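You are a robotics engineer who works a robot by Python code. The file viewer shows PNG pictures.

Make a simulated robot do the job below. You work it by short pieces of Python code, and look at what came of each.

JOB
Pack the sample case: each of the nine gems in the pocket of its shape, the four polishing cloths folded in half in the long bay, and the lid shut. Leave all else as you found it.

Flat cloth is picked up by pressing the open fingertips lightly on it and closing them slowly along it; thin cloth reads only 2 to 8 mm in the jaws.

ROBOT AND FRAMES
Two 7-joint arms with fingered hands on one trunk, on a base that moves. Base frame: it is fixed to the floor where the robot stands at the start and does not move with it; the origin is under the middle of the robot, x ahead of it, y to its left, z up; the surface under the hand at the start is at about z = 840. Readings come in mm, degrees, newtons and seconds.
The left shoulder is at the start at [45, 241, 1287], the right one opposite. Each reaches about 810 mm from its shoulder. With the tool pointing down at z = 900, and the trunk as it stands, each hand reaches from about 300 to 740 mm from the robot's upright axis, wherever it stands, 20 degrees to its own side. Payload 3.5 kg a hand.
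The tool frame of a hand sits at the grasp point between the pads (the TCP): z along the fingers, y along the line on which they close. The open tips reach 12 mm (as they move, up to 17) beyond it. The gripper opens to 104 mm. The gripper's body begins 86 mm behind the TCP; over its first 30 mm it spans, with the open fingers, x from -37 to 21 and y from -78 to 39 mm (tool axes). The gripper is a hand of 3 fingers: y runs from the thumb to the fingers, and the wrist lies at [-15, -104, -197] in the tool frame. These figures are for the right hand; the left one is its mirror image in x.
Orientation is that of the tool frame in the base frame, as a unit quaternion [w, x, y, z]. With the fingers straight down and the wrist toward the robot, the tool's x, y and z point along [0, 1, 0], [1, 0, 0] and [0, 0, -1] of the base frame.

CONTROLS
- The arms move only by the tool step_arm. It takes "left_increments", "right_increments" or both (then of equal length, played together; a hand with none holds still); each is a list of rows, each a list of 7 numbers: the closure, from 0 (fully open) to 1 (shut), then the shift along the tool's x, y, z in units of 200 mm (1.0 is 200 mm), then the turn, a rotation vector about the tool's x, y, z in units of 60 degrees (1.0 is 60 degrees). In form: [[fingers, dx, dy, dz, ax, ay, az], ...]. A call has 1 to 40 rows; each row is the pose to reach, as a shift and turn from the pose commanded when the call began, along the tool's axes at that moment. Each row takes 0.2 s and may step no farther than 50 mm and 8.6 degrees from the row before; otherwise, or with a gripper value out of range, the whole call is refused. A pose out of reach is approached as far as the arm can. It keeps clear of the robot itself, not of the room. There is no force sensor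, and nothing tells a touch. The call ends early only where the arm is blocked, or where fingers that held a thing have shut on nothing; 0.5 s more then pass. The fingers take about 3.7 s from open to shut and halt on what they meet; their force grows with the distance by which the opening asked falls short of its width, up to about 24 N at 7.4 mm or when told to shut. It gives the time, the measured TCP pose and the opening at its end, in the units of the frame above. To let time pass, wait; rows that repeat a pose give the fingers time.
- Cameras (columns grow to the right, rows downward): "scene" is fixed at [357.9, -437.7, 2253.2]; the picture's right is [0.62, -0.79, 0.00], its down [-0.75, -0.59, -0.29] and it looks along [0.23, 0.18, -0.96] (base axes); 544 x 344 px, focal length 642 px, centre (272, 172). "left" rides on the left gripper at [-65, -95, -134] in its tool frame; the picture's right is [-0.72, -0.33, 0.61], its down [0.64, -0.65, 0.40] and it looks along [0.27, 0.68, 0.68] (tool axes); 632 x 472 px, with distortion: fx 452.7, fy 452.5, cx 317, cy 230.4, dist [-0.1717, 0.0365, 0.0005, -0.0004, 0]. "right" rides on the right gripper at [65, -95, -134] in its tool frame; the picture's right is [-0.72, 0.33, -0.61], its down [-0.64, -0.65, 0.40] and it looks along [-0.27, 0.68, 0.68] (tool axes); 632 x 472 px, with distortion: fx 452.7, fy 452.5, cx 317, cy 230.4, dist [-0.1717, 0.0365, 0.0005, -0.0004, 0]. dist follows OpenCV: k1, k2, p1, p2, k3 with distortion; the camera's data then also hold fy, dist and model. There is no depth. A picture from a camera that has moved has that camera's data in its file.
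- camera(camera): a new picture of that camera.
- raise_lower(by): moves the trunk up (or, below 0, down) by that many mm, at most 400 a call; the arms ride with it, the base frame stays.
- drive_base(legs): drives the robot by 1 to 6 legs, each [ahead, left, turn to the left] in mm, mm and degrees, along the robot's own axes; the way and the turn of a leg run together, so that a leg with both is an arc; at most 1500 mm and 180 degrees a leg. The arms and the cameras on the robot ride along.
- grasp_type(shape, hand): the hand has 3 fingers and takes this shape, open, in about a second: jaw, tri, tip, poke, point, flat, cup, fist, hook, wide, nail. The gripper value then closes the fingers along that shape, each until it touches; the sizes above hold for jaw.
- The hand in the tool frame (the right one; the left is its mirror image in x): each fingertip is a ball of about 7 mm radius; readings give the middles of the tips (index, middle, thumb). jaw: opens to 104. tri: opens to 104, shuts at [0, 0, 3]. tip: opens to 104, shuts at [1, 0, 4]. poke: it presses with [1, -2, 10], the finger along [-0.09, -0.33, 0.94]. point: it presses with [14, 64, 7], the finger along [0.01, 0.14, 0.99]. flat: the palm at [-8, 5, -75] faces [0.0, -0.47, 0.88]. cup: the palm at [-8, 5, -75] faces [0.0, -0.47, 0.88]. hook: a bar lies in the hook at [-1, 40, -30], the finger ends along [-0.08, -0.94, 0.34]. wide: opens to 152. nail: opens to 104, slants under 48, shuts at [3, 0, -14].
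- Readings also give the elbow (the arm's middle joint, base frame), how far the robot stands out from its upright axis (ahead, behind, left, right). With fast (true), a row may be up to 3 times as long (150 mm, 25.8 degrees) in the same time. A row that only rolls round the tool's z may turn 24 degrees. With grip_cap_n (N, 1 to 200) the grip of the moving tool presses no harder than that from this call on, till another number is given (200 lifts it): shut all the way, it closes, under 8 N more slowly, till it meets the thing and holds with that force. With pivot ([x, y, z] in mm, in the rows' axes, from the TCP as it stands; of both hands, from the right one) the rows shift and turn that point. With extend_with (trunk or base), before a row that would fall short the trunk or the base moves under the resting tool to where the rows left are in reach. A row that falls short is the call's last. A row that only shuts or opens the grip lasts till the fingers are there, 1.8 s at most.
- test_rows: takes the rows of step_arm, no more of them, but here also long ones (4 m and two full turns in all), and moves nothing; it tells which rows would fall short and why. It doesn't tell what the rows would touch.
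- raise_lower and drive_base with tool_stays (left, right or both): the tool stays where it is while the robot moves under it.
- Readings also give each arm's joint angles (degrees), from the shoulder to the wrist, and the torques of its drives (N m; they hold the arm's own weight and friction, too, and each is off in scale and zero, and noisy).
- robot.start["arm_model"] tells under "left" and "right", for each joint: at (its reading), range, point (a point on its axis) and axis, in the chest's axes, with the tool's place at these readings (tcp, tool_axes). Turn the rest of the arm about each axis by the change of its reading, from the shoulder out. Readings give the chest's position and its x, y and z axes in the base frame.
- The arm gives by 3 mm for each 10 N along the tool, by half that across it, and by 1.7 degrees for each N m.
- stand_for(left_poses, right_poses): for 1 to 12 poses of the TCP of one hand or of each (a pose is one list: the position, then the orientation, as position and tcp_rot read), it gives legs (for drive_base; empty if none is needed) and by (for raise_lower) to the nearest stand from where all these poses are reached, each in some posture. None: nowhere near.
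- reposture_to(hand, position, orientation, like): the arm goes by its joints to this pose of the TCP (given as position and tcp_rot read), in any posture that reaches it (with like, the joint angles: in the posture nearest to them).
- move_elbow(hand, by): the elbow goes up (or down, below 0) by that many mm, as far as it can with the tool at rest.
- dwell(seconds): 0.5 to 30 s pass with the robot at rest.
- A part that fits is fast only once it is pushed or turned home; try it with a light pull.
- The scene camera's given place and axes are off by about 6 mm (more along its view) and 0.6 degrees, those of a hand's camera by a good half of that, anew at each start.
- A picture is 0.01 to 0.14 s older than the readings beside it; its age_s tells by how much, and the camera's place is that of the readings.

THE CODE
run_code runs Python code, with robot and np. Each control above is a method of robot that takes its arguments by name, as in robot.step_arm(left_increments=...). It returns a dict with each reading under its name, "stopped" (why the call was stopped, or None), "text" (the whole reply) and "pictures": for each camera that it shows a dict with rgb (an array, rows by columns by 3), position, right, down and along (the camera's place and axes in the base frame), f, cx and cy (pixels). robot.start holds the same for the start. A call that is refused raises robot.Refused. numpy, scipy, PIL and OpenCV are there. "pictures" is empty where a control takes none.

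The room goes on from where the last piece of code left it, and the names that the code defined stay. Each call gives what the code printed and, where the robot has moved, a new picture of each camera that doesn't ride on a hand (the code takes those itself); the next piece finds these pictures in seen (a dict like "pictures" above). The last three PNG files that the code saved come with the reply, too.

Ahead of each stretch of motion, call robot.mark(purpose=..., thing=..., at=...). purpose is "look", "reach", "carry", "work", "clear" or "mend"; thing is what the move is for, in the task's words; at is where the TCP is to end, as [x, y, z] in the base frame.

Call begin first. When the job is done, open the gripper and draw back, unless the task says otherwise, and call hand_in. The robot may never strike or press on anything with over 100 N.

Request:
begin()

```text
The code runs in /workdir/runs/start0.
time: 0.0
left_position: [518.2, -16.5, 1221.8]
left_tcp_rot: [0.0, 0.708, 0.706, 0.0]
left_gripper_width: 103.7
left_shape: jaw
left_fingertips: [[-6.4, 58.6, 3.1], [11.5, 59.1, 3.8], [0.3, -58.7, 1.7]]
left_joint angles: [101.9, 8.3, -74.8, 87.2, 60.4, -97.8, 72.8]
left_joint torques: [13.84, -0.94, 5.42, -0.92, -0.71, 0.17, 0.26]
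left_elbow: [344.0, 257.0, 1336.0]
right_position: [374.7, -425.6, 1293.1]
right_tcp_rot: [-0.001, 0.706, 0.708, -0.001]
right_gripper_width: 103.7
right_shape: jaw
right_fingertips: [[5.7, 57.7, 2.7], [-11.4, 58.8, 3.2], [-0.4, -58.7, 2.3]]
right_joint angles: [29.0, 100.3, 10.2, 114.3, -81.6, 84.0, -154.2]
right_joint torques: [3.68, 10.67, 5.56, -0.74, -0.09, -0.24, 0.21]
right_elbow: [46.0, -536.0, 1353.0]
trunk travel left (down, up): [-383.0, 371.0]
robot x, y, heading: [2.8, -3.2, 0.1]
stands out: [600.0, 240.0, 320.0, 600.0]
chest position: [25.5, -0.0, 1288.9]
chest axes: [[0.9975, 0.0, -0.0707], [0.0, 1.0, 0.0], [0.0707, 0.0, 0.9975]]
at 0 s; pictures: scene
```

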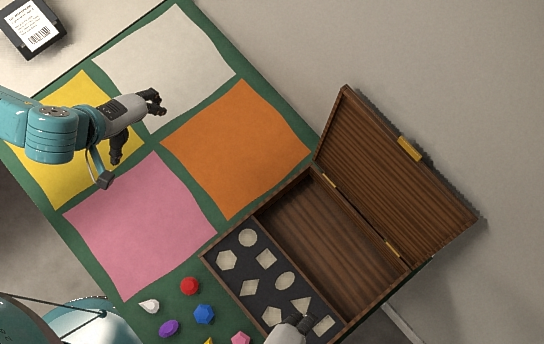

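```python
from PIL import Image
import cv2, json
print(robot.start.keys())
for k,v in robot.start.items():
    if k not in('pictures','text'): print(k,v)
def save(p,name,s=1):
    im=Image.fromarray(np.array(p['rgb']).astype(np.uint8))
    if s!=1: im=im.resize((int(im.width*s),int(im.height*s)),Image.LANCZOS)
    im.save(name)
P={}
for c in ['scene','left','right']:
    r=robot.camera(camera=c)
    p=r['pictures'][c]; P[c]=p
    print(c,{k:v for k,v in p.items() if k!='rgb'})
    save(p,c+'0.png',3 if c=='scene' else 2)
```

```text
dict_keys(['stopped', 'text', 'time', 'left_position', 'left_tcp_rot', 'left_gripper_width', 'left_shape', 'left_fingertips', 'left_joint angles', 'left_joint torques', 'left_elbow', 'right_position', 'right_tcp_rot', 'right_gripper_width', 'right_shape', 'right_fingertips', 'right_joint angles', 'right_joint torques', 'right_elbow', 'trunk travel left (down, up)', 'robot x, y, heading', 'stands out', 'chest position', 'chest axes', 'pictures', 'arm_model'])
stopped None
time 0.0
left_position [518.2, -16.5, 1221.8]
left_tcp_rot [0.0, 0.708, 0.706, 0.0]
left_gripper_width 103.7
left_shape jaw
left_fingertips [[-6.4, 58.6, 3.1], [11.5, 59.1, 3.8], [0.3, -58.7, 1.7]]
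left_joint angles [101.9, 8.3, -74.8, 87.2, 60.4, -97.8, 72.8]
left_joint torques [13.84, -0.94, 5.42, -0.92, -0.71, 0.17, 0.26]
left_elbow [344.0, 257.0, 1336.0]
right_position [374.7, -425.6, 1293.1]
right_tcp_rot [-0.001, 0.706, 0.708, -0.001]
right_gripper_width 103.7
right_shape jaw
right_fingertips [[5.7, 57.7, 2.7], [-11.4, 58.8, 3.2], [-0.4, -58.7, 2.3]]
right_joint angles [29.0, 100.3, 10.2, 114.3, -81.6, 84.0, -154.2]
right_joint torques [3.68, 10.67, 5.56, -0.74, -0.09, -0.24, 0.21]
right_elbow [46.0, -536.0, 1353.0]
trunk travel left (down, up) [-383.0, 371.0]
robot x, y, heading [2.8, -3.2, 0.1]
stands out [600.0, 240.0, 320.0, 600.0]
chest position [25.5, -0.0, 1288.9]
chest axes [[0.9975, 0.0, -0.0707], [0.0, 1.0, 0.0], [0.0707, 0.0, 0.9975]]
arm_model {'left': {'at': [101.92, 8.33, -74.81, 87.2, 60.45, -97.85, 72.82], 'range': [[-66.0, 170.0], [-23.0, 147.0], [-147.0, 147.0], [2.0, 144.0], [-164.0, 164.0], [-115.0, 115.0], [-172.0, 172.0]], 'point': [[20.0, 173.5, 0.0], [20.0, 240.5, 0.0], [107.6, 253.6, 18.5], [314.4, 256.8, 69.8], [353.6, 177.9, 101.6], [378.2, -1.3, 157.4], [414.3, -1.3, 115.9]], 'axis': [[0.0, -1.0, 0.0], [-0.2065, 0.0, 0.9784], [-0.9681, -0.1448, -0.2043], [0.2364, -0.2593, -0.9364], [-0.1298, 0.9467, -0.2949], [-0.7211, -0.2943, -0.6273], [-0.6565, 0.0007, 0.7543]], 'slides': [False, False, False, False, False, False, False], 'tcp': [496.2, -16.5, -32.0], 'tool_axes': [[0.0013, 1.0, 0.0002], [0.9975, -0.0013, 0.0703], [0.0703, 0.0001, -0.9975]]}, 'right': {'at': [29.0, 100.3, 10.17, 114.32, -81.57, 84.02, -154.19], 'range': [[-66.0, 170.0], [-23.0, 147.0], [-147.0, 147.0], [2.0, 144.0], [-164.0, 164.0], [-115.0, 115.0], [-172.0, 172.0]], 'point': [[20.0, -173.5, 0.0], [20.0, -240.5, 0.0], [12.2, -329.5, 14.1], [16.2, -536.4, 65.2],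 [89.3, -523.1, 122.1], [230.1, -440.9, 218.4], [266.2, -440.9, 176.9]], 'axis': [[0.0, -1.0, 0.0], [-0.8747, 0.0, -0.4847], [-0.0866, -0.9839, 0.1563], [-0.6239, 0.1759, 0.7615], [0.7435, 0.434, 0.5089], [-0.3298, 0.8998, -0.2855], [0.6561, 0.001, -0.7547]], 'slides': [False, False, False, False, False, False, False], 'tcp': [348.0, -425.6, 28.9], 'tool_axes': [[-0.0014, 1.0, 0.0002], [0.9976, 0.0014, 0.0698], [0.0698, 0.0003, -0.9976]]}}
scene {'position': array([ 357.9, -437.7, 2253.2]), 'right': array([ 0.6176, -0.7865,  0.    ]), 'down': array([-0.7517, -0.5903, -0.2942]), 'along': array([ 0.2314,  0.1817, -0.9557]), 'f': 641.9, 'cx': 272.0, 'cy': 172.0, 'age_s': 0.052}
left {'position': array([ 422.3,  -81.6, 1357.5]), 'right': array([-0.3266, -0.7194, -0.613 ]), 'down': array([-0.6531,  0.6406, -0.4039]), 'along': array([ 0.6832,  0.2684, -0.6791]), 'f': 452.7, 'cx': 317.0, 'cy': 230.4, 'fy': 452.5, 'dist': array([-0.1717,  0.0365,  0.0005, -0.0004,  0.    ]), 'model': 'radial', 'age_s': 0.022}
right {'position': array([ 280.3, -359.7, 1426.8]), 'right': array([ 0.3292, -0.7181,  0.6131]), 'down': array([-0.6513, -0.6428, -0.4032]), 'along': array([ 0.6837, -0.2667, -0.6794]), 'f': 452.7, 'cx': 317.0, 'cy': 230.4, 'fy': 452.5, 'dist': array([-0.1717,  0.0365,  0.0005, -0.0004,  0.    ]), 'model': 'radial', 'age_s': 0.048}
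at 0 s; pictures: scene0.png, left0.png, right0.png
```

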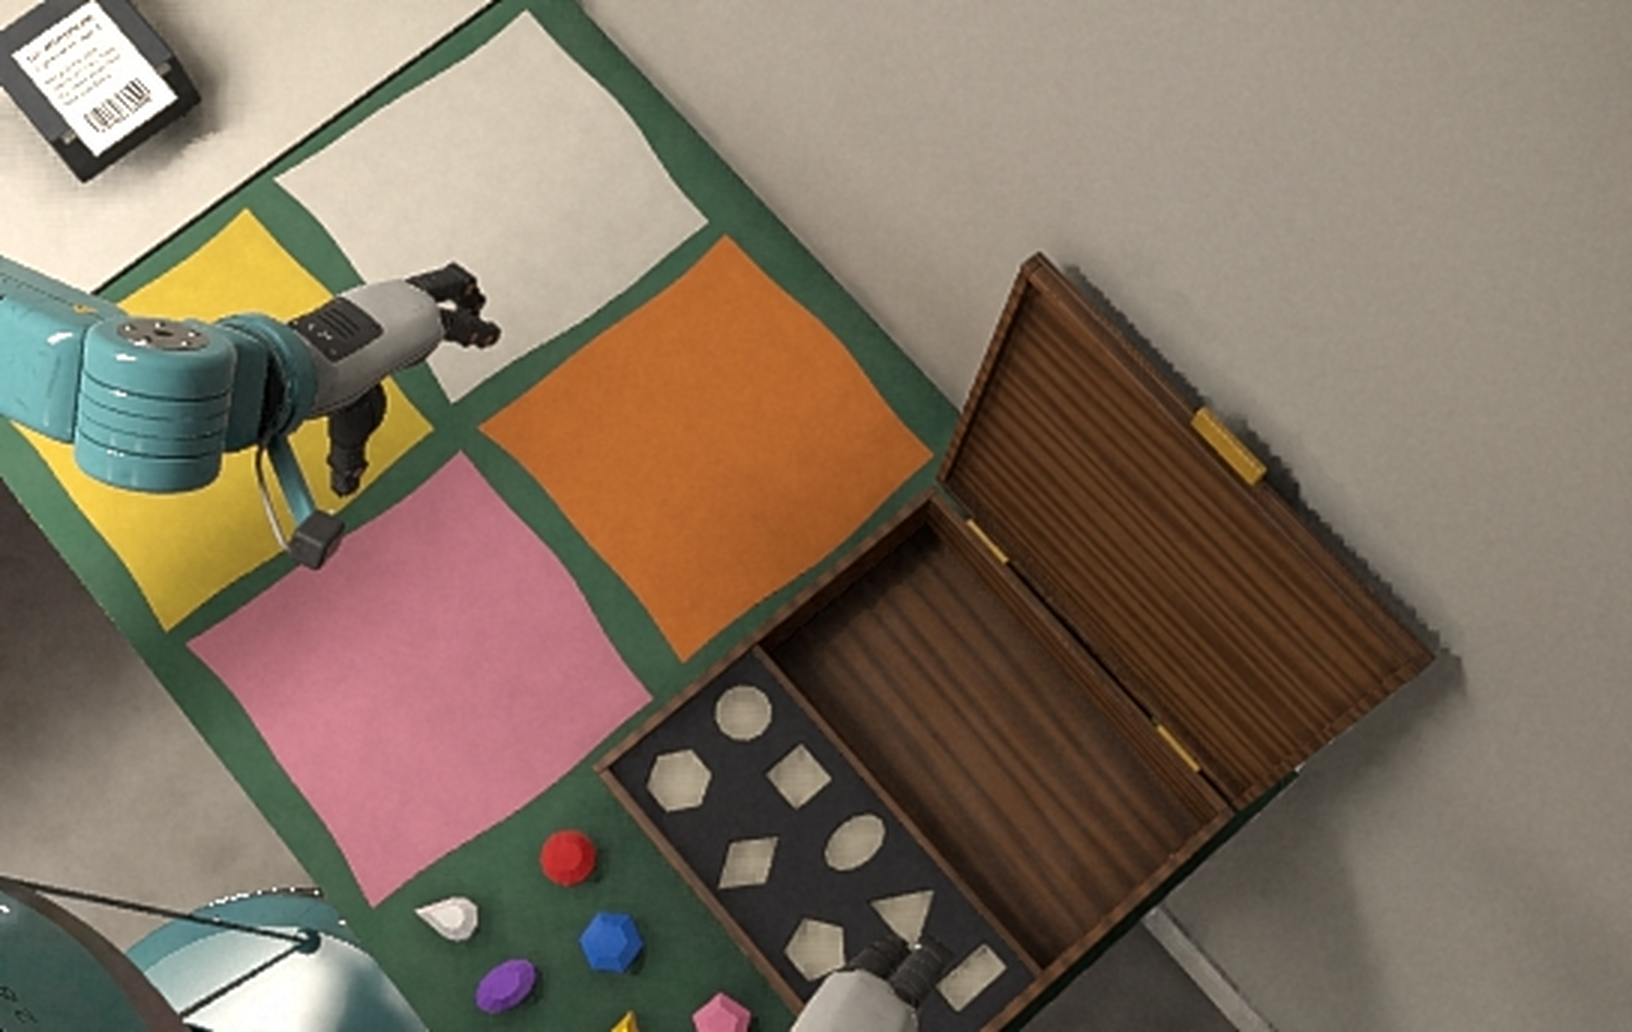

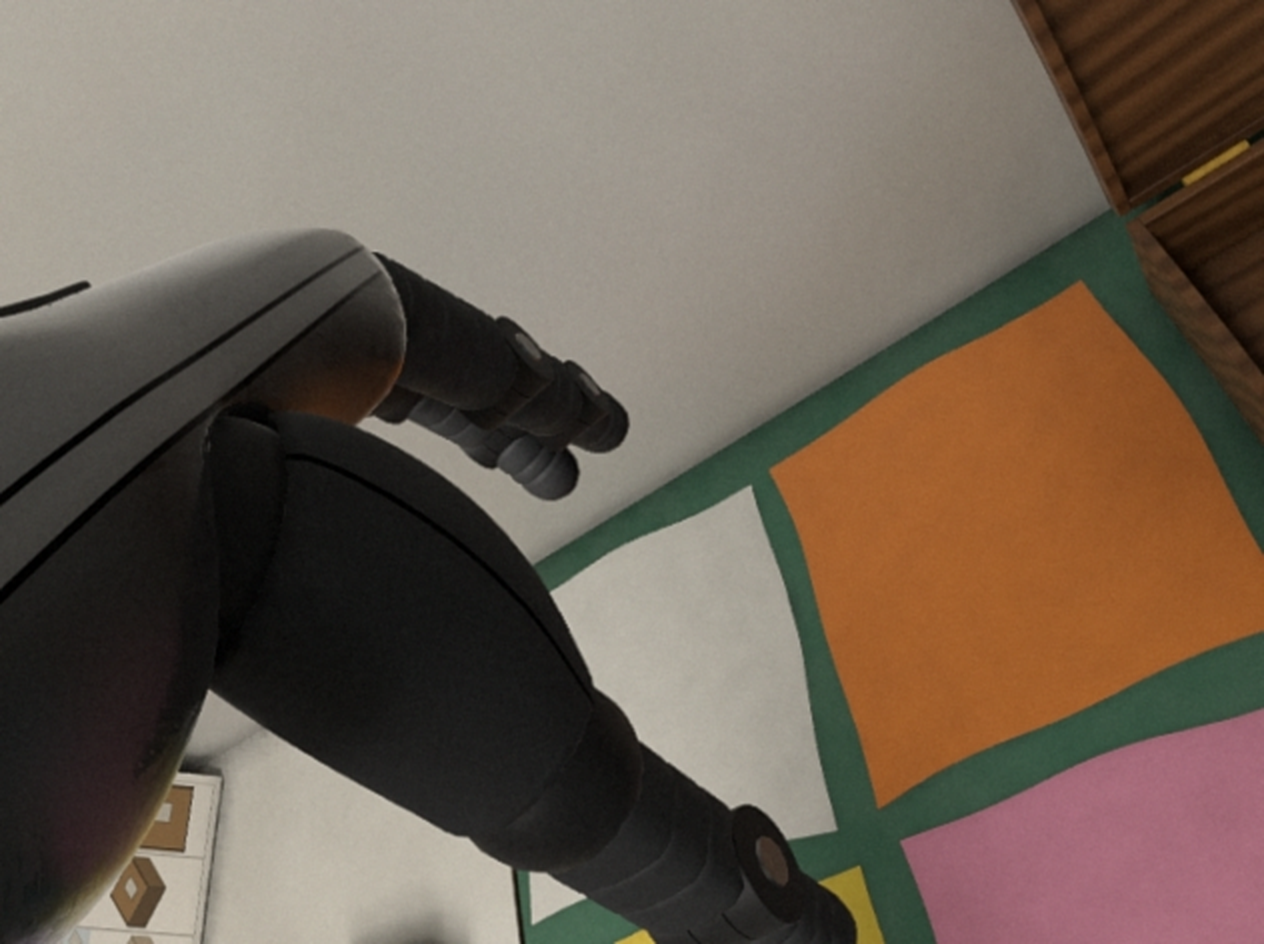

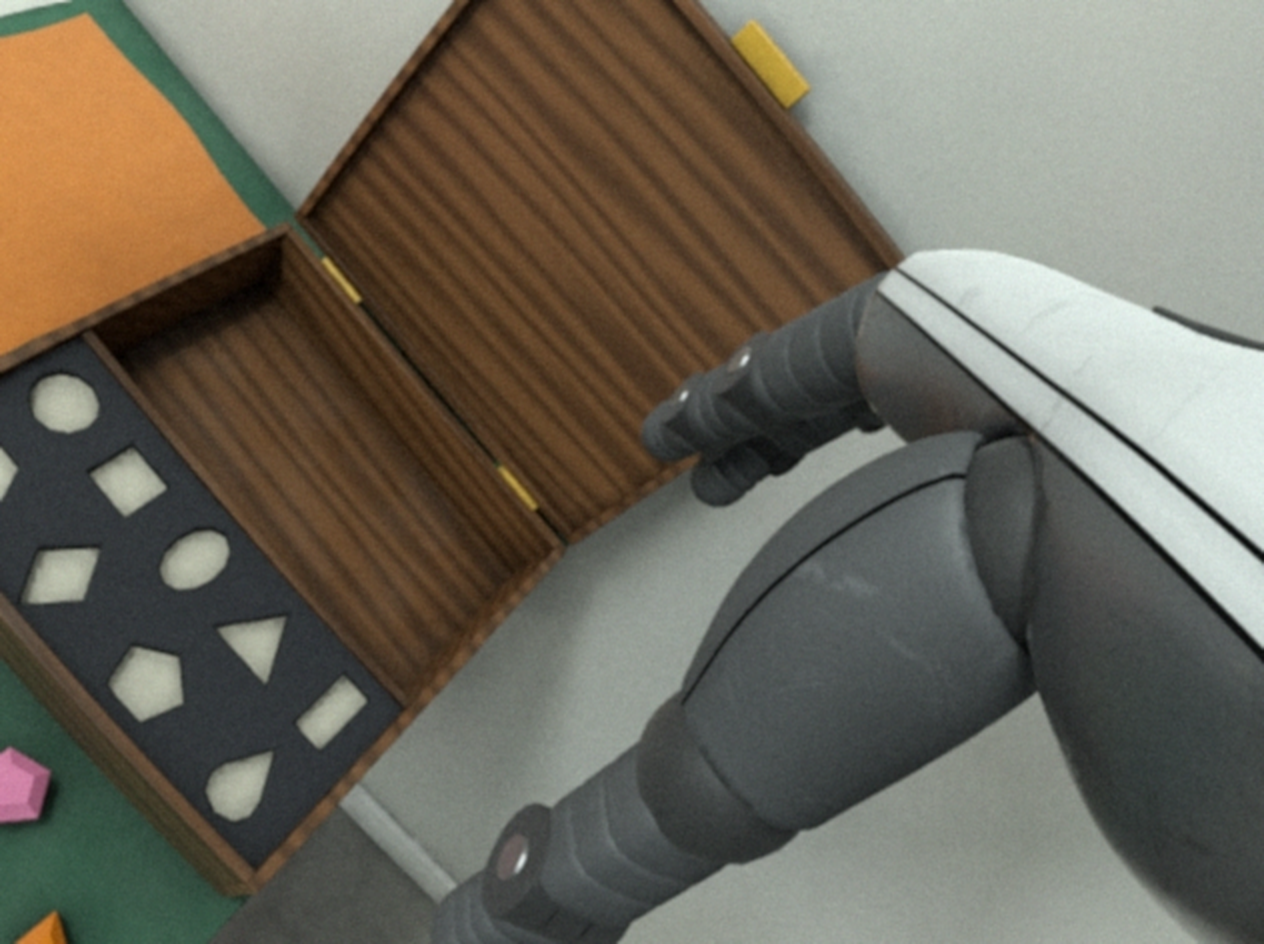

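```python
from scipy.spatial.transform import Rotation as Rot
np.set_printoptions(precision=1,suppress=True,linewidth=200)
def camK(p):
    K=np.array([[p['f'],0,p['cx']],[0,p.get('fy',p['f']),p['cy']],[0,0,1.]])
    d=np.array(p.get('dist',np.zeros(5)),float)
    return K,d
def camR(p):
    R=np.array([p['right'],p['down'],p['along']],float)
    u,s,vt=np.linalg.svd(R); return u@vt
def proj(p,X):
    X=np.atleast_2d(np.array(X,float)); K,d=camK(p)
    c=(X-p['position'])@camR(p).T
    x=c[:,0]/c[:,2];y=c[:,1]/c[:,2];r2=x*x+y*y
    k=1+d[0]*r2+d[1]*r2*r2+d[4]*r2**3
    xd=x*k+2*d[2]*x*y+d[3]*(r2+2*x*x); yd=y*k+d[2]*(r2+2*y*y)+2*d[3]*x*y
    uv=np.stack([K[0,0]*xd+K[0,2],K[1,1]*yd+K[1,2]],1)
    uv[(c[:,2]<=0)|(r2>2.2)]=-1e4
    return uv
def ray(p,uv):
    K,d=camK(p); uv=np.atleast_2d(np.array(uv,float))
    n=cv2.undistortPointsIter(uv.reshape(-1,1,2),K,d,None,None,(3,50,1e-9)).reshape(-1,2)
    v=np.c_[n,np.ones(len(n))]@camR(p)
    return v/np.linalg.norm(v,axis=1)[:,None]
def onz(p,uv,z):
    v=ray(p,uv); t=(z-p['position'][2])/v[:,2]
    return p['position']+v*t[:,None]
def tri(obs):
    A=np.zeros((3,3));b=np.zeros(3)
    for p,uv in obs:
        v=ray(p,uv)[0];M=np.eye(3)-np.outer(v,v);A+=M;b+=M@p['position']
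    X=np.linalg.solve(A,b)
    return X,[proj(p,X)[0]-uv for p,uv in obs]
def topview(p,z,xr,yr,s=2,name=None,grid=50):
    # picture: up = +x, left = +y
    xs=np.arange(xr[1],xr[0],-1/s); ys=np.arange(yr[1],yr[0],-1/s)
    Y,X=np.meshgrid(ys,xs)
    uv=proj(p,np.c_[X.ravel(),Y.ravel(),np.full(X.size,z)]).astype(np.float32)
    im=cv2.remap(np.array(p['rgb']).astype(np.uint8),uv[:,0].reshape(X.shape),uv[:,1].reshape(X.shape),cv2.INTER_CUBIC)
    raw=im.copy()
    if grid:
        ov=im.copy()
        for x in range(int(np.ceil(xr[0]/grid))*grid,int(xr[1])+1,grid):
            r=int(round((xr[1]-x)*s)); cv2.line(ov,(0,r),(im.shape[1],r),(0,255,255),1)
        for y in range(int(np.ceil(yr[0]/grid))*grid,int(yr[1])+1,grid):
            c=int(round((yr[1]-y)*s)); cv2.line(ov,(c,0),(c,im.shape[0]),(0,255,255),1)
        im=cv2.addWeighted(im,0.7,ov,0.3,0)
        for x in range(int(np.ceil(xr[0]/grid))*grid,int(xr[1])+1,grid):
            r=int(round((xr[1]-x)*s)); cv2.putText(im,str(x),(2,r-2),0,0.4,(255,255,255),1)
        for y in range(int(np.ceil(yr[0]/grid))*grid,int(yr[1])+1,grid):
            c=int(round((yr[1]-y)*s)); cv2.putText(im,str(y),(c+2,12),0,0.4,(255,255,255),1)
    if name: Image.fromarray(im).save(name)
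    return raw
topview(P['scene'],840,(150,950),(-750,450),1.3,'t_scene.png')
topview(P['right'],840,(150,950),(-750,450),1.3,'t_right.png')
topview(P['left'],840,(150,950),(-750,450),1.3,'t_left.png')
s=lambda u,v:np.array([(u+.5)/3-.5,(v+.5)/3-.5]); h=lambda u,v:np.array([(u+.5)/2-.5,(v+.5)/2-.5])
S,L,R_=P['scene'],P['left'],P['right']
print('orange far left',tri([(S,s(726,235)),(L,h(770,469)),(R_,h(86,13))]))
print('orange far right',tri([(S,s(933,456)),(L,h(1081,281))]))
print('orange near left',tri([(S,s(479,428)),(L,h(879,808))]))
print('case far left',tri([(S,s(935,487)),(L,h(1128,222)),(R_,h(288,224))]))
print('case far right',tri([(S,s(1236,812)),(R_,h(563,547))]))
print('divider right',tri([(S,s(1042,972)),(R_,h(407,708))]))
print('divider left',tri([(S,s(757,648)),(R_,h(88,333))]))
print('round',tri([(S,s(743,712)),(R_,h(65,402))]))
print('rect',tri([(S,s(973,977)),(R_,h(331,712))]))
print('pinkgem',tri([(S,s(722,1018)),(R_,h(12,782))]))
print('latch',tri([(S,s(1206,408)),(R_,h(753,20))]),tri([(S,s(1266,470)),(R_,h(809,88))]))
```

```text
orange far left (array([840.9,  33. , 837.8]), [array([0.6, 1. ]), array([-0.8,  2.8]), array([ 2.1, -1.1])])
orange far right (array([ 788.9, -213.3,  848.2]), [array([0.1, 1.7]), array([-3.1, -0.3])])
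orange near left (array([597. ,  88.1, 824.4]), [array([0.1, 0.2]), array([-0.4,  0.1])])
case far left (array([ 749.9, -238.3,  910.8]), [array([-0.5,  2.1]), array([-2.8,  2.9]), array([ 3.4, -1.2])])
case far right (array([ 698.5, -547.9,  890.1]), [array([0.4, 0.7]), array([-0.5, -1. ])])
divider right (array([ 524.6, -507.8,  876.4]), [array([0.6, 2. ]), array([-1.1, -3. ])])
divider left (array([ 582.6, -204. ,  888.7]), [array([-0.7, -0.3]), array([1.1, 0.6])])
round (array([ 541.1, -224.5,  878.9]), [array([-0.4, -0.2]), array([0.8, 0.4])])
rect (array([ 494.6, -470.4,  866.4]), [array([0.3, 0.9]), array([-0.6, -1.4])])
pinkgem (array([ 365.2, -343.3,  782. ]), [array([0.3, 0.4]), array([-0.5, -0.7])])
latch (array([ 787.7, -377.1, 1240.9]), [array([0., 0.]), array([-0., -0.])]) (array([ 777.9, -424.6, 1241.2]), [array([0.2, 0.2]), array([-0.2, -0.3])])
at 0 s; pictures: t_scene.png, t_right.png, t_left.png
```

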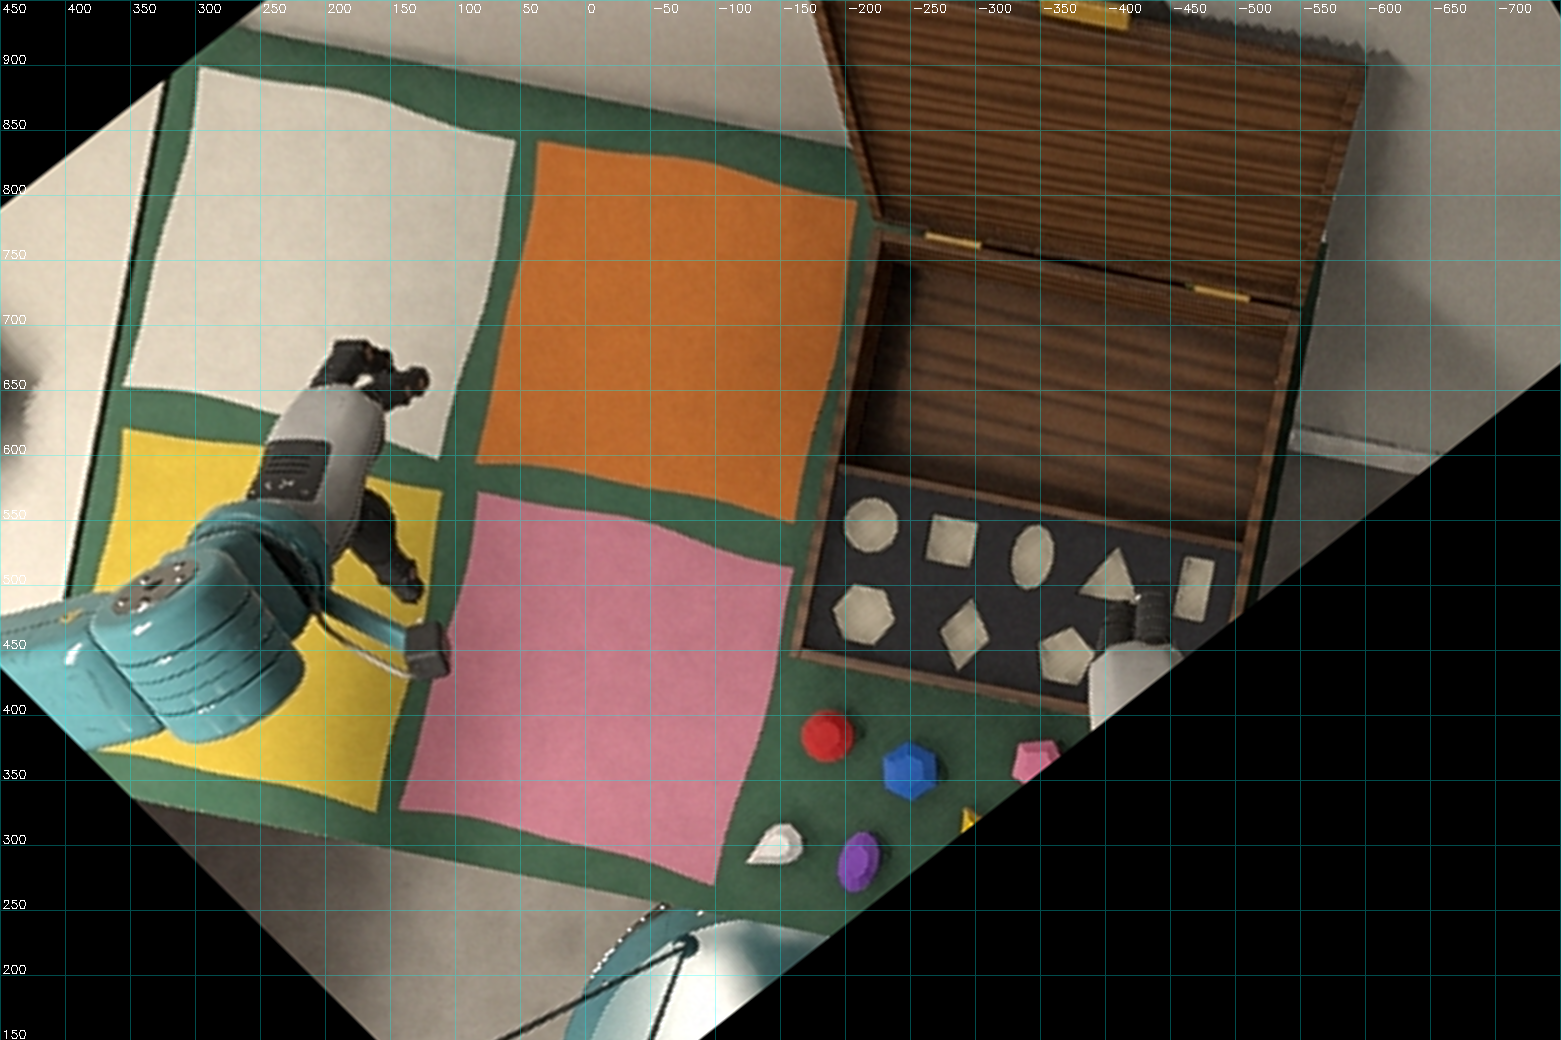

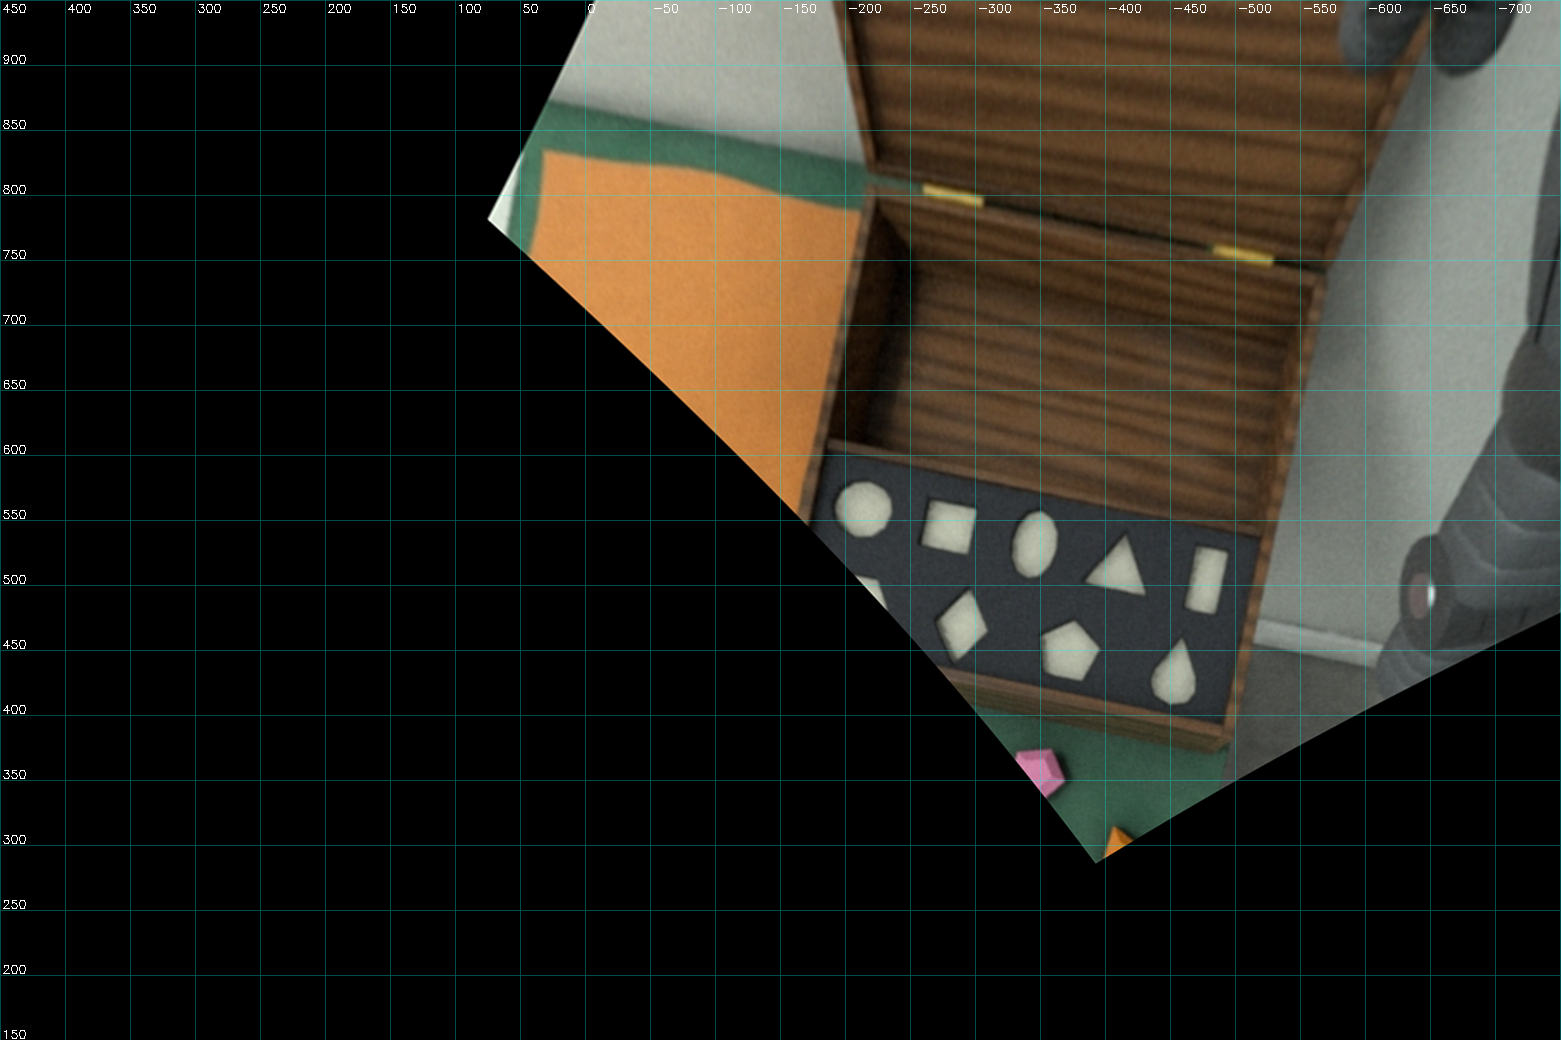

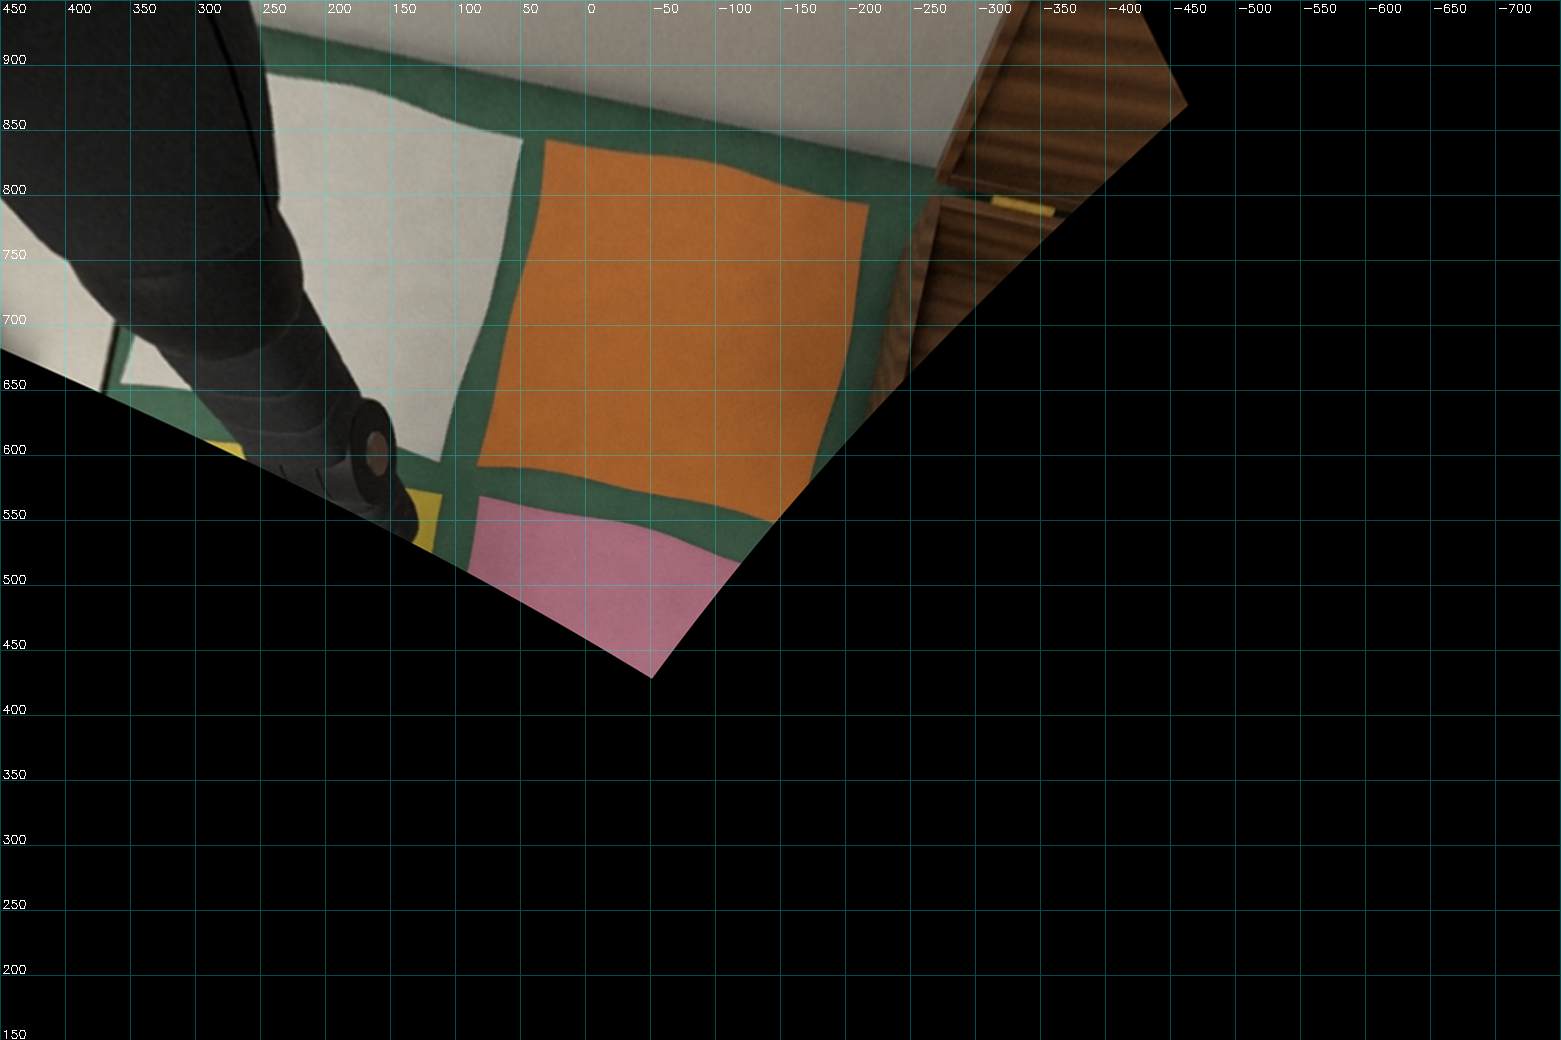

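```python
import time
from scipy.optimize import least_squares
AM=robot.start['arm_model']
R0=np.array([[0,1,0],[1,0,0],[0,0,-1.]]).T
def Rz(a): return Rot.from_euler('z',a,degrees=True).as_matrix()
def Ry(a): return Rot.from_euler('y',a,degrees=True).as_matrix()
def Rx(a): return Rot.from_euler('x',a,degrees=True).as_matrix()
def ori(yaw,pitch=0,roll=0):
    # pitch>0: fingertips swing forward (away from the wrist side); roll>0: tips swing to the left
    return Rz(yaw)@Ry(-pitch)@Rx(roll)@R0
def q2R(q): return Rot.from_quat([q[1],q[2],q[3],q[0]]).as_matrix()
def R2q(R):
    q=Rot.from_matrix(R).as_quat(); return [float(q[3]),float(q[0]),float(q[1]),float(q[2])]
def yawof(R): return np.degrees(np.arctan2(R[1,1],R[0,1]))
def fk(hand,q,full=False):
    m=AM[hand]; R=np.eye(3); t=np.zeros(3); pts=[]
    for i in range(7):
        a=np.array(m['axis'][i]);a/=np.linalg.norm(a);p=np.array(m['point'][i])
        pts.append(R@p+t)
        Ri=Rot.from_rotvec(a*np.radians(q[i]-m['at'][i])).as_matrix()
        t=R@(p-Ri@p)+t; R=R@Ri
    out=(R@np.array(m['tcp'])+t, R@np.array(m['tool_axes']).T)
    return out+(np.array(pts),) if full else out
ST=dict(robot.start)
def chest(st=None):
    st=st or ST
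    return np.array(st['chest position']),np.array(st['chest axes']).T
def ik(hand,pos,R,q0,ch=None,margin=3):
    cp,cR=ch or chest(); p=cR.T@(np.array(pos)-cp); Rr=cR.T@R
    rg=np.array(AM[hand]['range']); lo=rg[:,0]+margin; hi=rg[:,1]-margin
    q0=np.clip(q0,lo+.01,hi-.01)
    def f(q):
        a,b=fk(hand,q); return np.r_[a-p,200*Rot.from_matrix(b@Rr.T).as_rotvec(),0.005*(q-q0)]
    r=least_squares(f,q0,bounds=(lo,hi),max_nfev=60)
    return r.x,np.linalg.norm(r.fun[:6])
CMD={h:(np.array(ST[h+'_position']),q2R(ST[h+'_tcp_rot'])) for h in('left','right')}
GRIP={'left':0.0,'right':0.0}
def rel(h,pos,R,g,ref=None):
    p0,Rc=ref or CMD[h]
    d=Rc.T@(np.array(pos,float)-p0)/200; a=np.degrees(Rot.from_matrix(Rc.T@R).as_rotvec())/60
    return [float(np.clip(g,0,1))]+[float(x) for x in d]+[float(x) for x in a]
def test(h,poses):
    r=robot.test_rows(**{h+'_increments':[rel(h,p,R,0) for p,R in poses]}); return r['text']
print(test('right',[((270,-330,1060),ori(0)),((360,-345,860),ori(0))]))
for pos in [(300,-147,855),(385,-185,855),(290,-410,855),(420,-445,890),(540,-225,890),(495,-470,890)]:
    o=[]
    for yaw in range(-150,181,30):
        # follow continuously from the start posture
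        q=np.array(ST['right_joint angles']); p0=CMD['right'][0]
        for t in np.linspace(0.2,1,5):
            q,e=ik('right',p0+(np.array(pos)-p0)*t,ori(yaw*t),q)
        o.append('%d:%s'%(yaw,'ok' if e<1 else '%.0f'%e))
    print(pos,' '.join(o))
```

```text
right hand would fall short: row 1, 2 (row 1: joint 4 at its end (1 is at the shoulder); short by 122.0 mm and 0.0 degrees; another posture of the arm reaches the last pose; with extend_with the robot looks for a place from which the rows are in reach)
right fingertips at the last pose, as now bent (base frame): [[419.0, -339.0, 857.0], [420.0, -356.0, 856.0], [302.0, -345.0, 858.0]]
(300, -147, 855) -150:132 -120:141 -90:143 -60:ok -30:ok 0:103 30:91 60:ok 90:68 120:80 150:136 180:186
(385, -185, 855) -150:130 -120:134 -90:129 -60:ok -30:ok 0:13 30:ok 60:ok 90:65 120:90 150:147 180:207
(290, -410, 855) -150:36 -120:ok -90:ok -60:ok -30:19 0:ok 30:9 60:ok 90:10 120:40 150:130 180:324
(420, -445, 890) -150:50 -120:ok -90:ok -60:ok -30:ok 0:ok 30:ok 60:14 90:36 120:57 150:130 180:227
(540, -225, 890) -150:154 -120:148 -90:132 -60:111 -30:88 0:70 30:64 60:72 90:92 120:124 150:171 180:248
(495, -470, 890) -150:86 -120:68 -90:ok -60:ok -30:ok 0:ok 30:28 60:52 90:75 120:95 150:150 180:239
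at 0 s; pictures: scene
```

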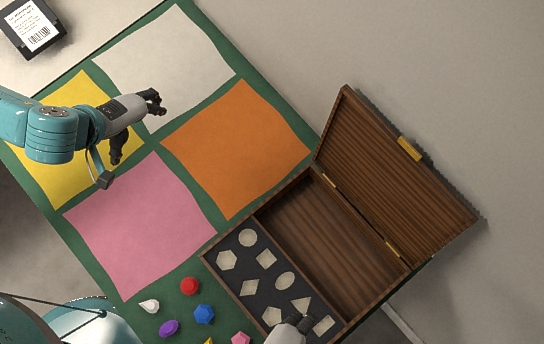

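```python
rng=np.random.default_rng(0)
def _prep(hand):
    m=AM[hand]; A=np.array(m['axis']);A/=np.linalg.norm(A,axis=1)[:,None]
    Ks=[np.array([[0,-a[2],a[1]],[a[2],0,-a[0]],[-a[1],a[0],0]]) for a in A]
    u,s_,vt=np.linalg.svd(np.array(m['tool_axes']).T)
    return A,np.array(m['point']),Ks,[k@k for k in Ks],np.array(m['at']),np.array(m['tcp']),u@vt,np.array(m['range'])
PRE={h:_prep(h) for h in('left','right')}
I3=np.eye(3)
def fkj(hand,q):
    A,Pt,Ks,K2,at,tcp,TA,rg=PRE[hand]; R=I3;t=np.zeros(3);pts=np.zeros((7,3));ax=np.zeros((7,3))
    d=np.radians(q-at)
    for i in range(7):
        pts[i]=R@Pt[i]+t; ax[i]=R@A[i]
        Ri=I3+np.sin(d[i])*Ks[i]+(1-np.cos(d[i]))*K2[i]
        t=R@(Pt[i]-Ri@Pt[i])+t;R=R@Ri
    p=R@tcp+t
    J=np.r_[np.cross(ax,p-pts).T,200*ax.T]*np.pi/180
    return p,R@TA,J,pts
def ik(hand,pos,R,q0,ch=None,margin=4,it=60,center=0.0):
    cp,cR=ch or chest(); p=cR.T@(np.array(pos,float)-cp); Rr=cR.T@R
    rg=PRE[hand][7]; lo=rg[:,0]+margin; hi=rg[:,1]-margin
    q=np.clip(np.array(q0,float),lo,hi); mid=(lo+hi)/2; hw=(hi-lo)/2
    for k in range(it):
        a,b,J,_=fkj(hand,q); e=np.r_[p-a,200*cv2.Rodrigues(Rr@b.T)[0].ravel()]
        n=np.linalg.norm(e)
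        if n<0.1 and (center==0 or k>it//2): break
        if n>60: e=e*60/n
        w=np.ones(7)
        for _ in range(3):
            Jw=J*w; Ji=Jw.T@np.linalg.inv(Jw@Jw.T+0.05*np.eye(6)); dq=Ji@e
            if center and k<it-8:
                g=-center*((q-mid)/hw)**5*w; dq=dq+g-Ji@(Jw@g)
            bad=((q>=hi-1e-6)&(dq>0))|((q<=lo+1e-6)&(dq<0))
            if not bad.any(): break
            w[bad]=0
        q=np.clip(q+dq*w,lo,hi)
    a,b,J,_=fkj(hand,q); e=np.r_[p-a,200*cv2.Rodrigues(Rr@b.T)[0].ravel()]
    return q,np.linalg.norm(e)
def sols(hand,pos,R,n=14,ch=None):
    rg=PRE[hand][7]; out=[]
    for i in range(n):
        q,e=ik(hand,pos,R,rng.uniform(rg[:,0],rg[:,1]),ch,center=8)
        if e<1 and not any(np.abs(q-o).max()<25 for o in out): out.append(q)
    return out
t0=time.time()
for pos in [(330,-300,855),(520,-340,890)]:
    for yaw in (-120,-60,-10,45,90,135):
        print(pos,yaw)
        for q in sols('right',pos,ori(yaw)):
            cp,cR=chest()
            print('    ',q.round(),'elbow',(cR@fkj('right',q)[3][3]+cp).round())
print(time.time()-t0)
print(robot.stand_for(right_poses=[[300,-147,855]+R2q(ori(30)),[420,-445,890]+R2q(ori(-100)),[540,-225,890]+R2q(ori(0)),[290,-410,855]+R2q(ori(0))]))
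```

```text
(330, -300, 855) -120
     [  63.   44.  -96.  104. -116.  107.    7.] elbow [ 247. -429. 1162.]
(330, -300, 855) -60
     [-11.  -1.  -4. 124. -35. -90.  57.] elbow [  -8. -231.  989.]
     [  45.   54.  -87.  124.   18. -103.  135.] elbow [ 177. -469. 1137.]
     [  69.   51. -116.  124. -152.   97.  -30.] elbow [ 230. -459. 1188.]
(330, -300, 855) -10
     [ 25.  71. -71. 129.   1. -64.  91.] elbow [  99. -516. 1173.]
     [  61.   70. -113.  129.    0.  -64.  106.] elbow [ 147. -515. 1209.]
(330, -300, 855) 45
     [ 92.  -9. 142. 117. 130.  82.  10.] elbow [ 345. -210. 1256.]
     [  64.   79. -109.  117.   45.  -15.   17.] elbow [ 115. -531. 1236.]
     [  61.   79. -105.  117. -134.   16. -165.] elbow [ 113. -531. 1235.]
     [ -15.   32.    9.  117. -123.   69.  139.] elbow [ -12. -403. 1038.]
     [-13.  21.  15. 117.  52. -78. -48.] elbow [  -9. -358. 1013.]
(330, -300, 855) 90
     [  70.   70. -107.  101.  120.  -39.  -87.] elbow [ 157. -516. 1228.]
     [ 91. -10. 135. 101. 100.  83.  -6.] elbow [ 344. -206. 1250.]
     [  4.  50. -14. 101. -96.  77. 102.] elbow [  74. -466. 1087.]
     [  4.  49. -13. 101.  84. -78. -78.] elbow [  74. -464. 1085.]
     [  74.   70. -112.  101.  -57.   38.   91.] elbow [ 162. -515. 1233.]
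(330, -300, 855) 135
     [ 47.  57. -69.  89. -78.  82.  68.] elbow [ 182. -478. 1157.]
     [ 88. -17. 130.  89.  78.  82. -23.] elbow [ 336. -171. 1240.]
     [ 86. -19. 127.  89. -99. -84. 157.] elbow [ 333. -164. 1231.]
     [  66.   58.  -97.   89.  113.  -71. -115.] elbow [ 207. -481. 1199.]
(520, -340, 890) -120
     [  52.  -11.   27.   49.  -63. -102.  103.] elbow [ 284. -196. 1106.]
     [  73.   24.  -89.   49. -120.  103.  -32.] elbow [ 313. -336. 1182.]
     [  84.   21. -119.   49.  -94.   91.  -28.] elbow [ 329. -326. 1223.]
     [ 56. -16.  43.  49. 102.  95. -79.] elbow [ 290. -174. 1121.]
     [ 87. -19. 127.  49.  26.  66. -65.] elbow [ 334. -164. 1233.]
(520, -340, 890) -60
     [  81.   43. -109.   88. -135.   79.  -58.] elbow [ 277. -425. 1224.]
     [ 53.  42. -68.  88.  25. -91. 104.] elbow [ 235. -423. 1138.]
     [  27.   -6.   10.   89.  142.   84. -134.] elbow [ 186. -213. 1021.]
     [ 74.  44. -99.  88.  40. -82. 118.] elbow [ 266. -430. 1202.]
     [ 33.  28. -31.  88.   0. -96.  81.] elbow [ 199. -367. 1059.]
(520, -340, 890) -10
     [ 21.   3.  16.  96.   2. -76.  -6.] elbow [ 157. -261. 1007.]
     [  47.   57.  -65.   96. -148.   55. -120.] elbow [ 184. -478. 1159.]
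     [ 26.  43. -29.  96.  25. -65.  40.] elbow [ 153. -437. 1084.]
     [  66.   59.  -90.   96. -146.   49. -108.] elbow [ 205. -483. 1201.]
     [ 99. -19. 138.  96. 146.  41.  71.] elbow [ 338. -160. 1290.]
     [ 66.  59. -91.  96.  34. -49.  72.] elbow [ 206. -483. 1202.]
(520, -340, 890) 45
     [  74.   58. -100.   76.  -65.   31.  133.] elbow [ 217. -481. 1221.]
     [ 83. -11. 114.  76. 129.  81.  56.] elbow [ 339. -208. 1220.]
     [ 60.  58. -77.  76. 102. -39. -42.] elbow [ 202. -480. 1189.]
(520, -340, 890) 90
     [  55.   32.  -32.   38.   81.  -89. -100.] elbow [ 266. -387. 1141.]
     [  76.   39. -103.   38.  -40.   71.   73.] elbow [ 283. -409. 1204.]
(520, -340, 890) 135
1.5788495540618896
{'stopped': None, 'text': 'legs: []\nby: 0.0', 'legs': [], 'by': 0.0, 'pictures': {}}
at 0 s; pictures: scene
```

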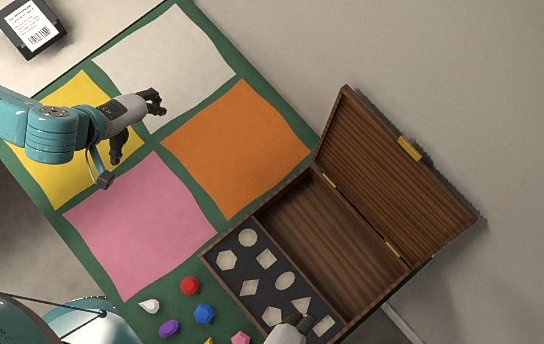

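```python
def camrel(hand,p,st):
    Rt=q2R(st[hand+'_tcp_rot']); return Rt.T@(p['position']-np.array(st[hand+'_position'])), camR(p)@Rt
CREL={h:camrel(h,P[h],ST) for h in('left','right')}
print(CREL)
def virt(hand,pos,R):
    c,Rc=CREL[hand]; p=dict(P[hand]); p['position']=np.array(pos)+R@c; M=Rc@R.T
    p['right'],p['down'],p['along']=M; return p
handpoly=np.array([(640,425),(700,375),(880,275),(920,248),(1000,250),(1263,340),(1263,943),(430,943),(440,900),(520,805),(560,800),(680,690),(750,570),(690,500)])//2
def simview(hand,pos,R,src=None,z=850):
    src=src or P['scene']; v=virt(hand,pos,R)
    U,V=np.meshgrid(np.arange(0,632,1.),np.arange(0,472,1.))
    d=ray(v,np.c_[U.ravel(),V.ravel()]); t=(z-v['position'][2])/d[:,2]; X=v['position']+d*t[:,None]
    uv=proj(src,X).astype(np.float32); uv[t<0]=-100
    im=cv2.remap(np.array(src['rgb']),uv[:,0].reshape(U.shape),uv[:,1].reshape(U.shape),cv2.INTER_LINEAR)
    pts=proj(v,[(400,-300,840),(365,-470,840),(195,-430,840),(255,-110,840)])
    if (pts>-5000).all(): cv2.polylines(im,[pts.astype(np.int32)],True,(255,0,0),1)
    hp=handpoly.copy()
    if hand=='left': hp[:,0]=631-hp[:,0]
    cv2.fillPoly(im,[hp.astype(np.int32)],(90,90,90))
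    return im
c=[((280,-440,1060),ori(40)),((250,-440,1080),ori(30,-10)),((280,-400,1080),ori(20,-20)),((260,-470,1040),ori(45,-10))]
ims=[simview('right',*a) for a in c]
Image.fromarray(np.vstack([np.hstack(ims[:2]),np.hstack(ims[2:])])).save('sim.png')
for a in c: print(ik('right',*a,[25,55,-45,125,10,-70,50],center=8))
```

```text
{'left': (array([ -65.4,  -95.7, -135.7]), array([[-0.7, -0.3,  0.6],
       [ 0.6, -0.7,  0.4],
       [ 0.3,  0.7,  0.7]])), 'right': (array([  66.2,  -94.6, -133.4]), array([[-0.7,  0.3, -0.6],
       [-0.6, -0.7,  0.4],
       [-0.3,  0.7,  0.7]]))}
(array([  5.3, 135.6, -53.7, 123.8,  23.4,  27.9,  58.1]), np.float64(0.08767489524272469))
(array([ 16.3, 139.9, -54. , 131.7, -16.6,  20.8, 107.6]), np.float64(0.002561900353985706))
(array([ 35.1, 113.9, -41.1, 134. ,  97.1, -53.8,   9.3]), np.float64(0.08283672491286381))
(array([ -1.2, 136. , -50.9, 120. ,  10.1,  27.8,  66.2]), np.float64(0.08450383923193804))
at 0 s; pictures: sim.png
```

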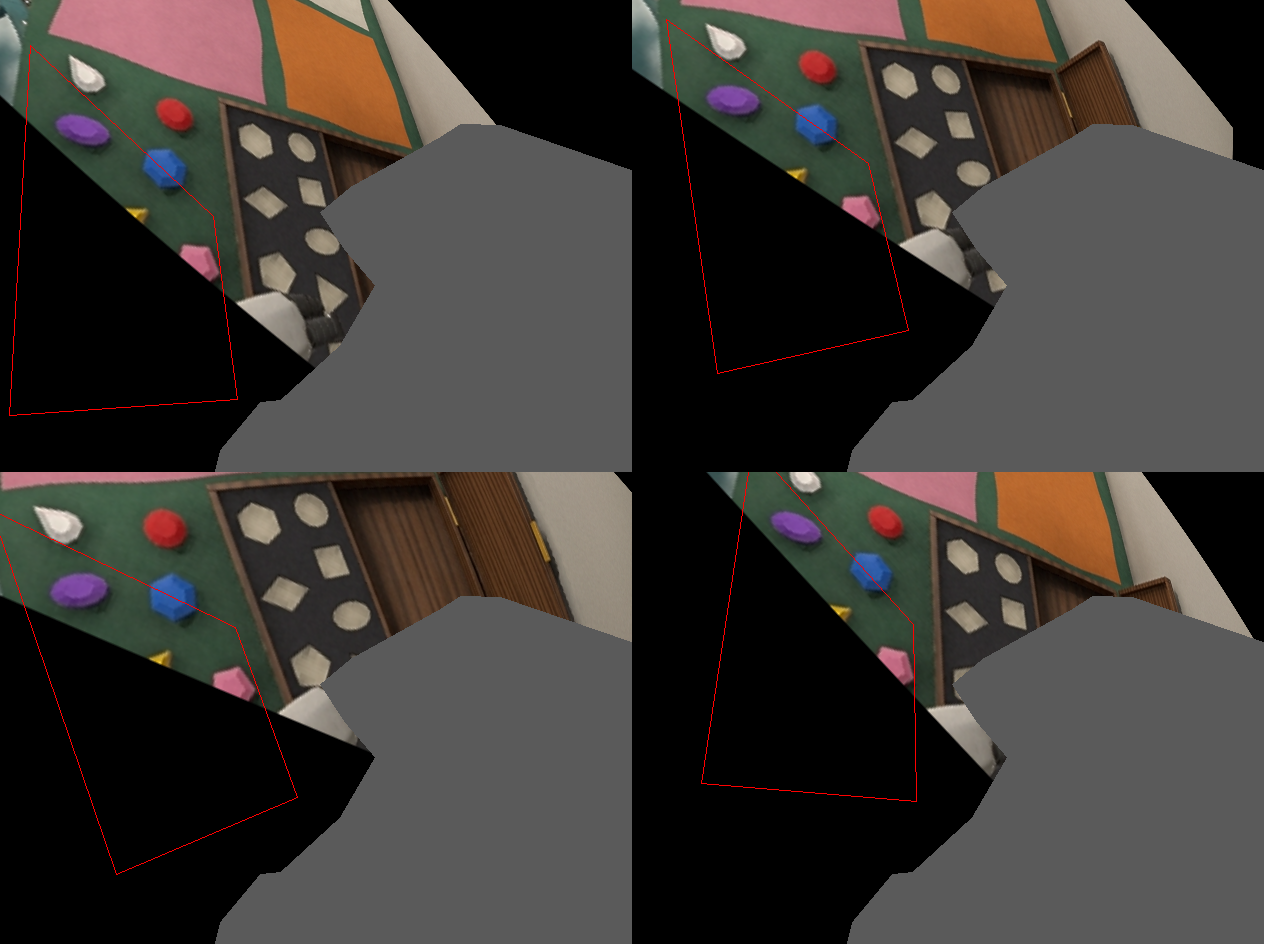

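```python
pos=(285,-440,1050);Rv=ori(38)
cp,cR=chest()
for q in sols('right',pos,Rv,30): print(q.round(),(cR@fkj('right',q)[3][3]+cp).round())
q,e=ik('right',pos,Rv,[10,80,-30,125,70,-40,0]);print(q,e,(cR@fkj('right',q)[3][3]+cp).round())
for p_,y in [((330,-380,950),20),((355,-345,860),0),((355,-345,860),-40)]:
    q,e=ik('right',p_,ori(y),q);print(q,e)
```

```text
[  97.  117. -100.  124.  107.  -54.  -39.] [ -66. -522. 1277.]
[ 29. 124. -61. 124. -27.  25. 105.] [  -4. -506. 1425.]
[  2. 135. -53. 124.  31.  26.  52.] [  71. -470. 1484.]
[ 132.   14.  119.  124.  -95.  -75. -165.] [ 278. -340. 1454.]
[-31.  50.  55. 124.  90. -86. -34.] [ -42. -487. 1134.]
[123.  10. 115. 124.  90.  87.  15.] [ 308. -316. 1418.]
[  -3.  138.  -52.  124. -140.  -29. -136.] [  89. -460. 1492.]
[ 48. 119. -71. 124. 131. -33. -56.] [ -33. -517. 1382.]
[-33.  51.  55. 124. -89.  84. 146.] [ -46. -490. 1141.]
[149.  24. 125. 124.  74.  56.  19.] [ 213. -385. 1495.]
[ 63.7 117.1 -79.7 123.8 120.8 -39.1 -48.3] 0.010195661884612616 [ -49. -522. 1349.]
[ 47.   99.1 -80.2 128.7  45.8 -23.4  35.7] 0.01320720120839356
[ 49.6  78.8 -94.3 122.3   6.3 -43.6  86.2] 0.005382620430581696
[ 46.8  67.3 -89.  124.4  12.7 -80.8 116. ] 0.004830811577684796
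at 0 s; pictures: none, as the robot has not moved
```

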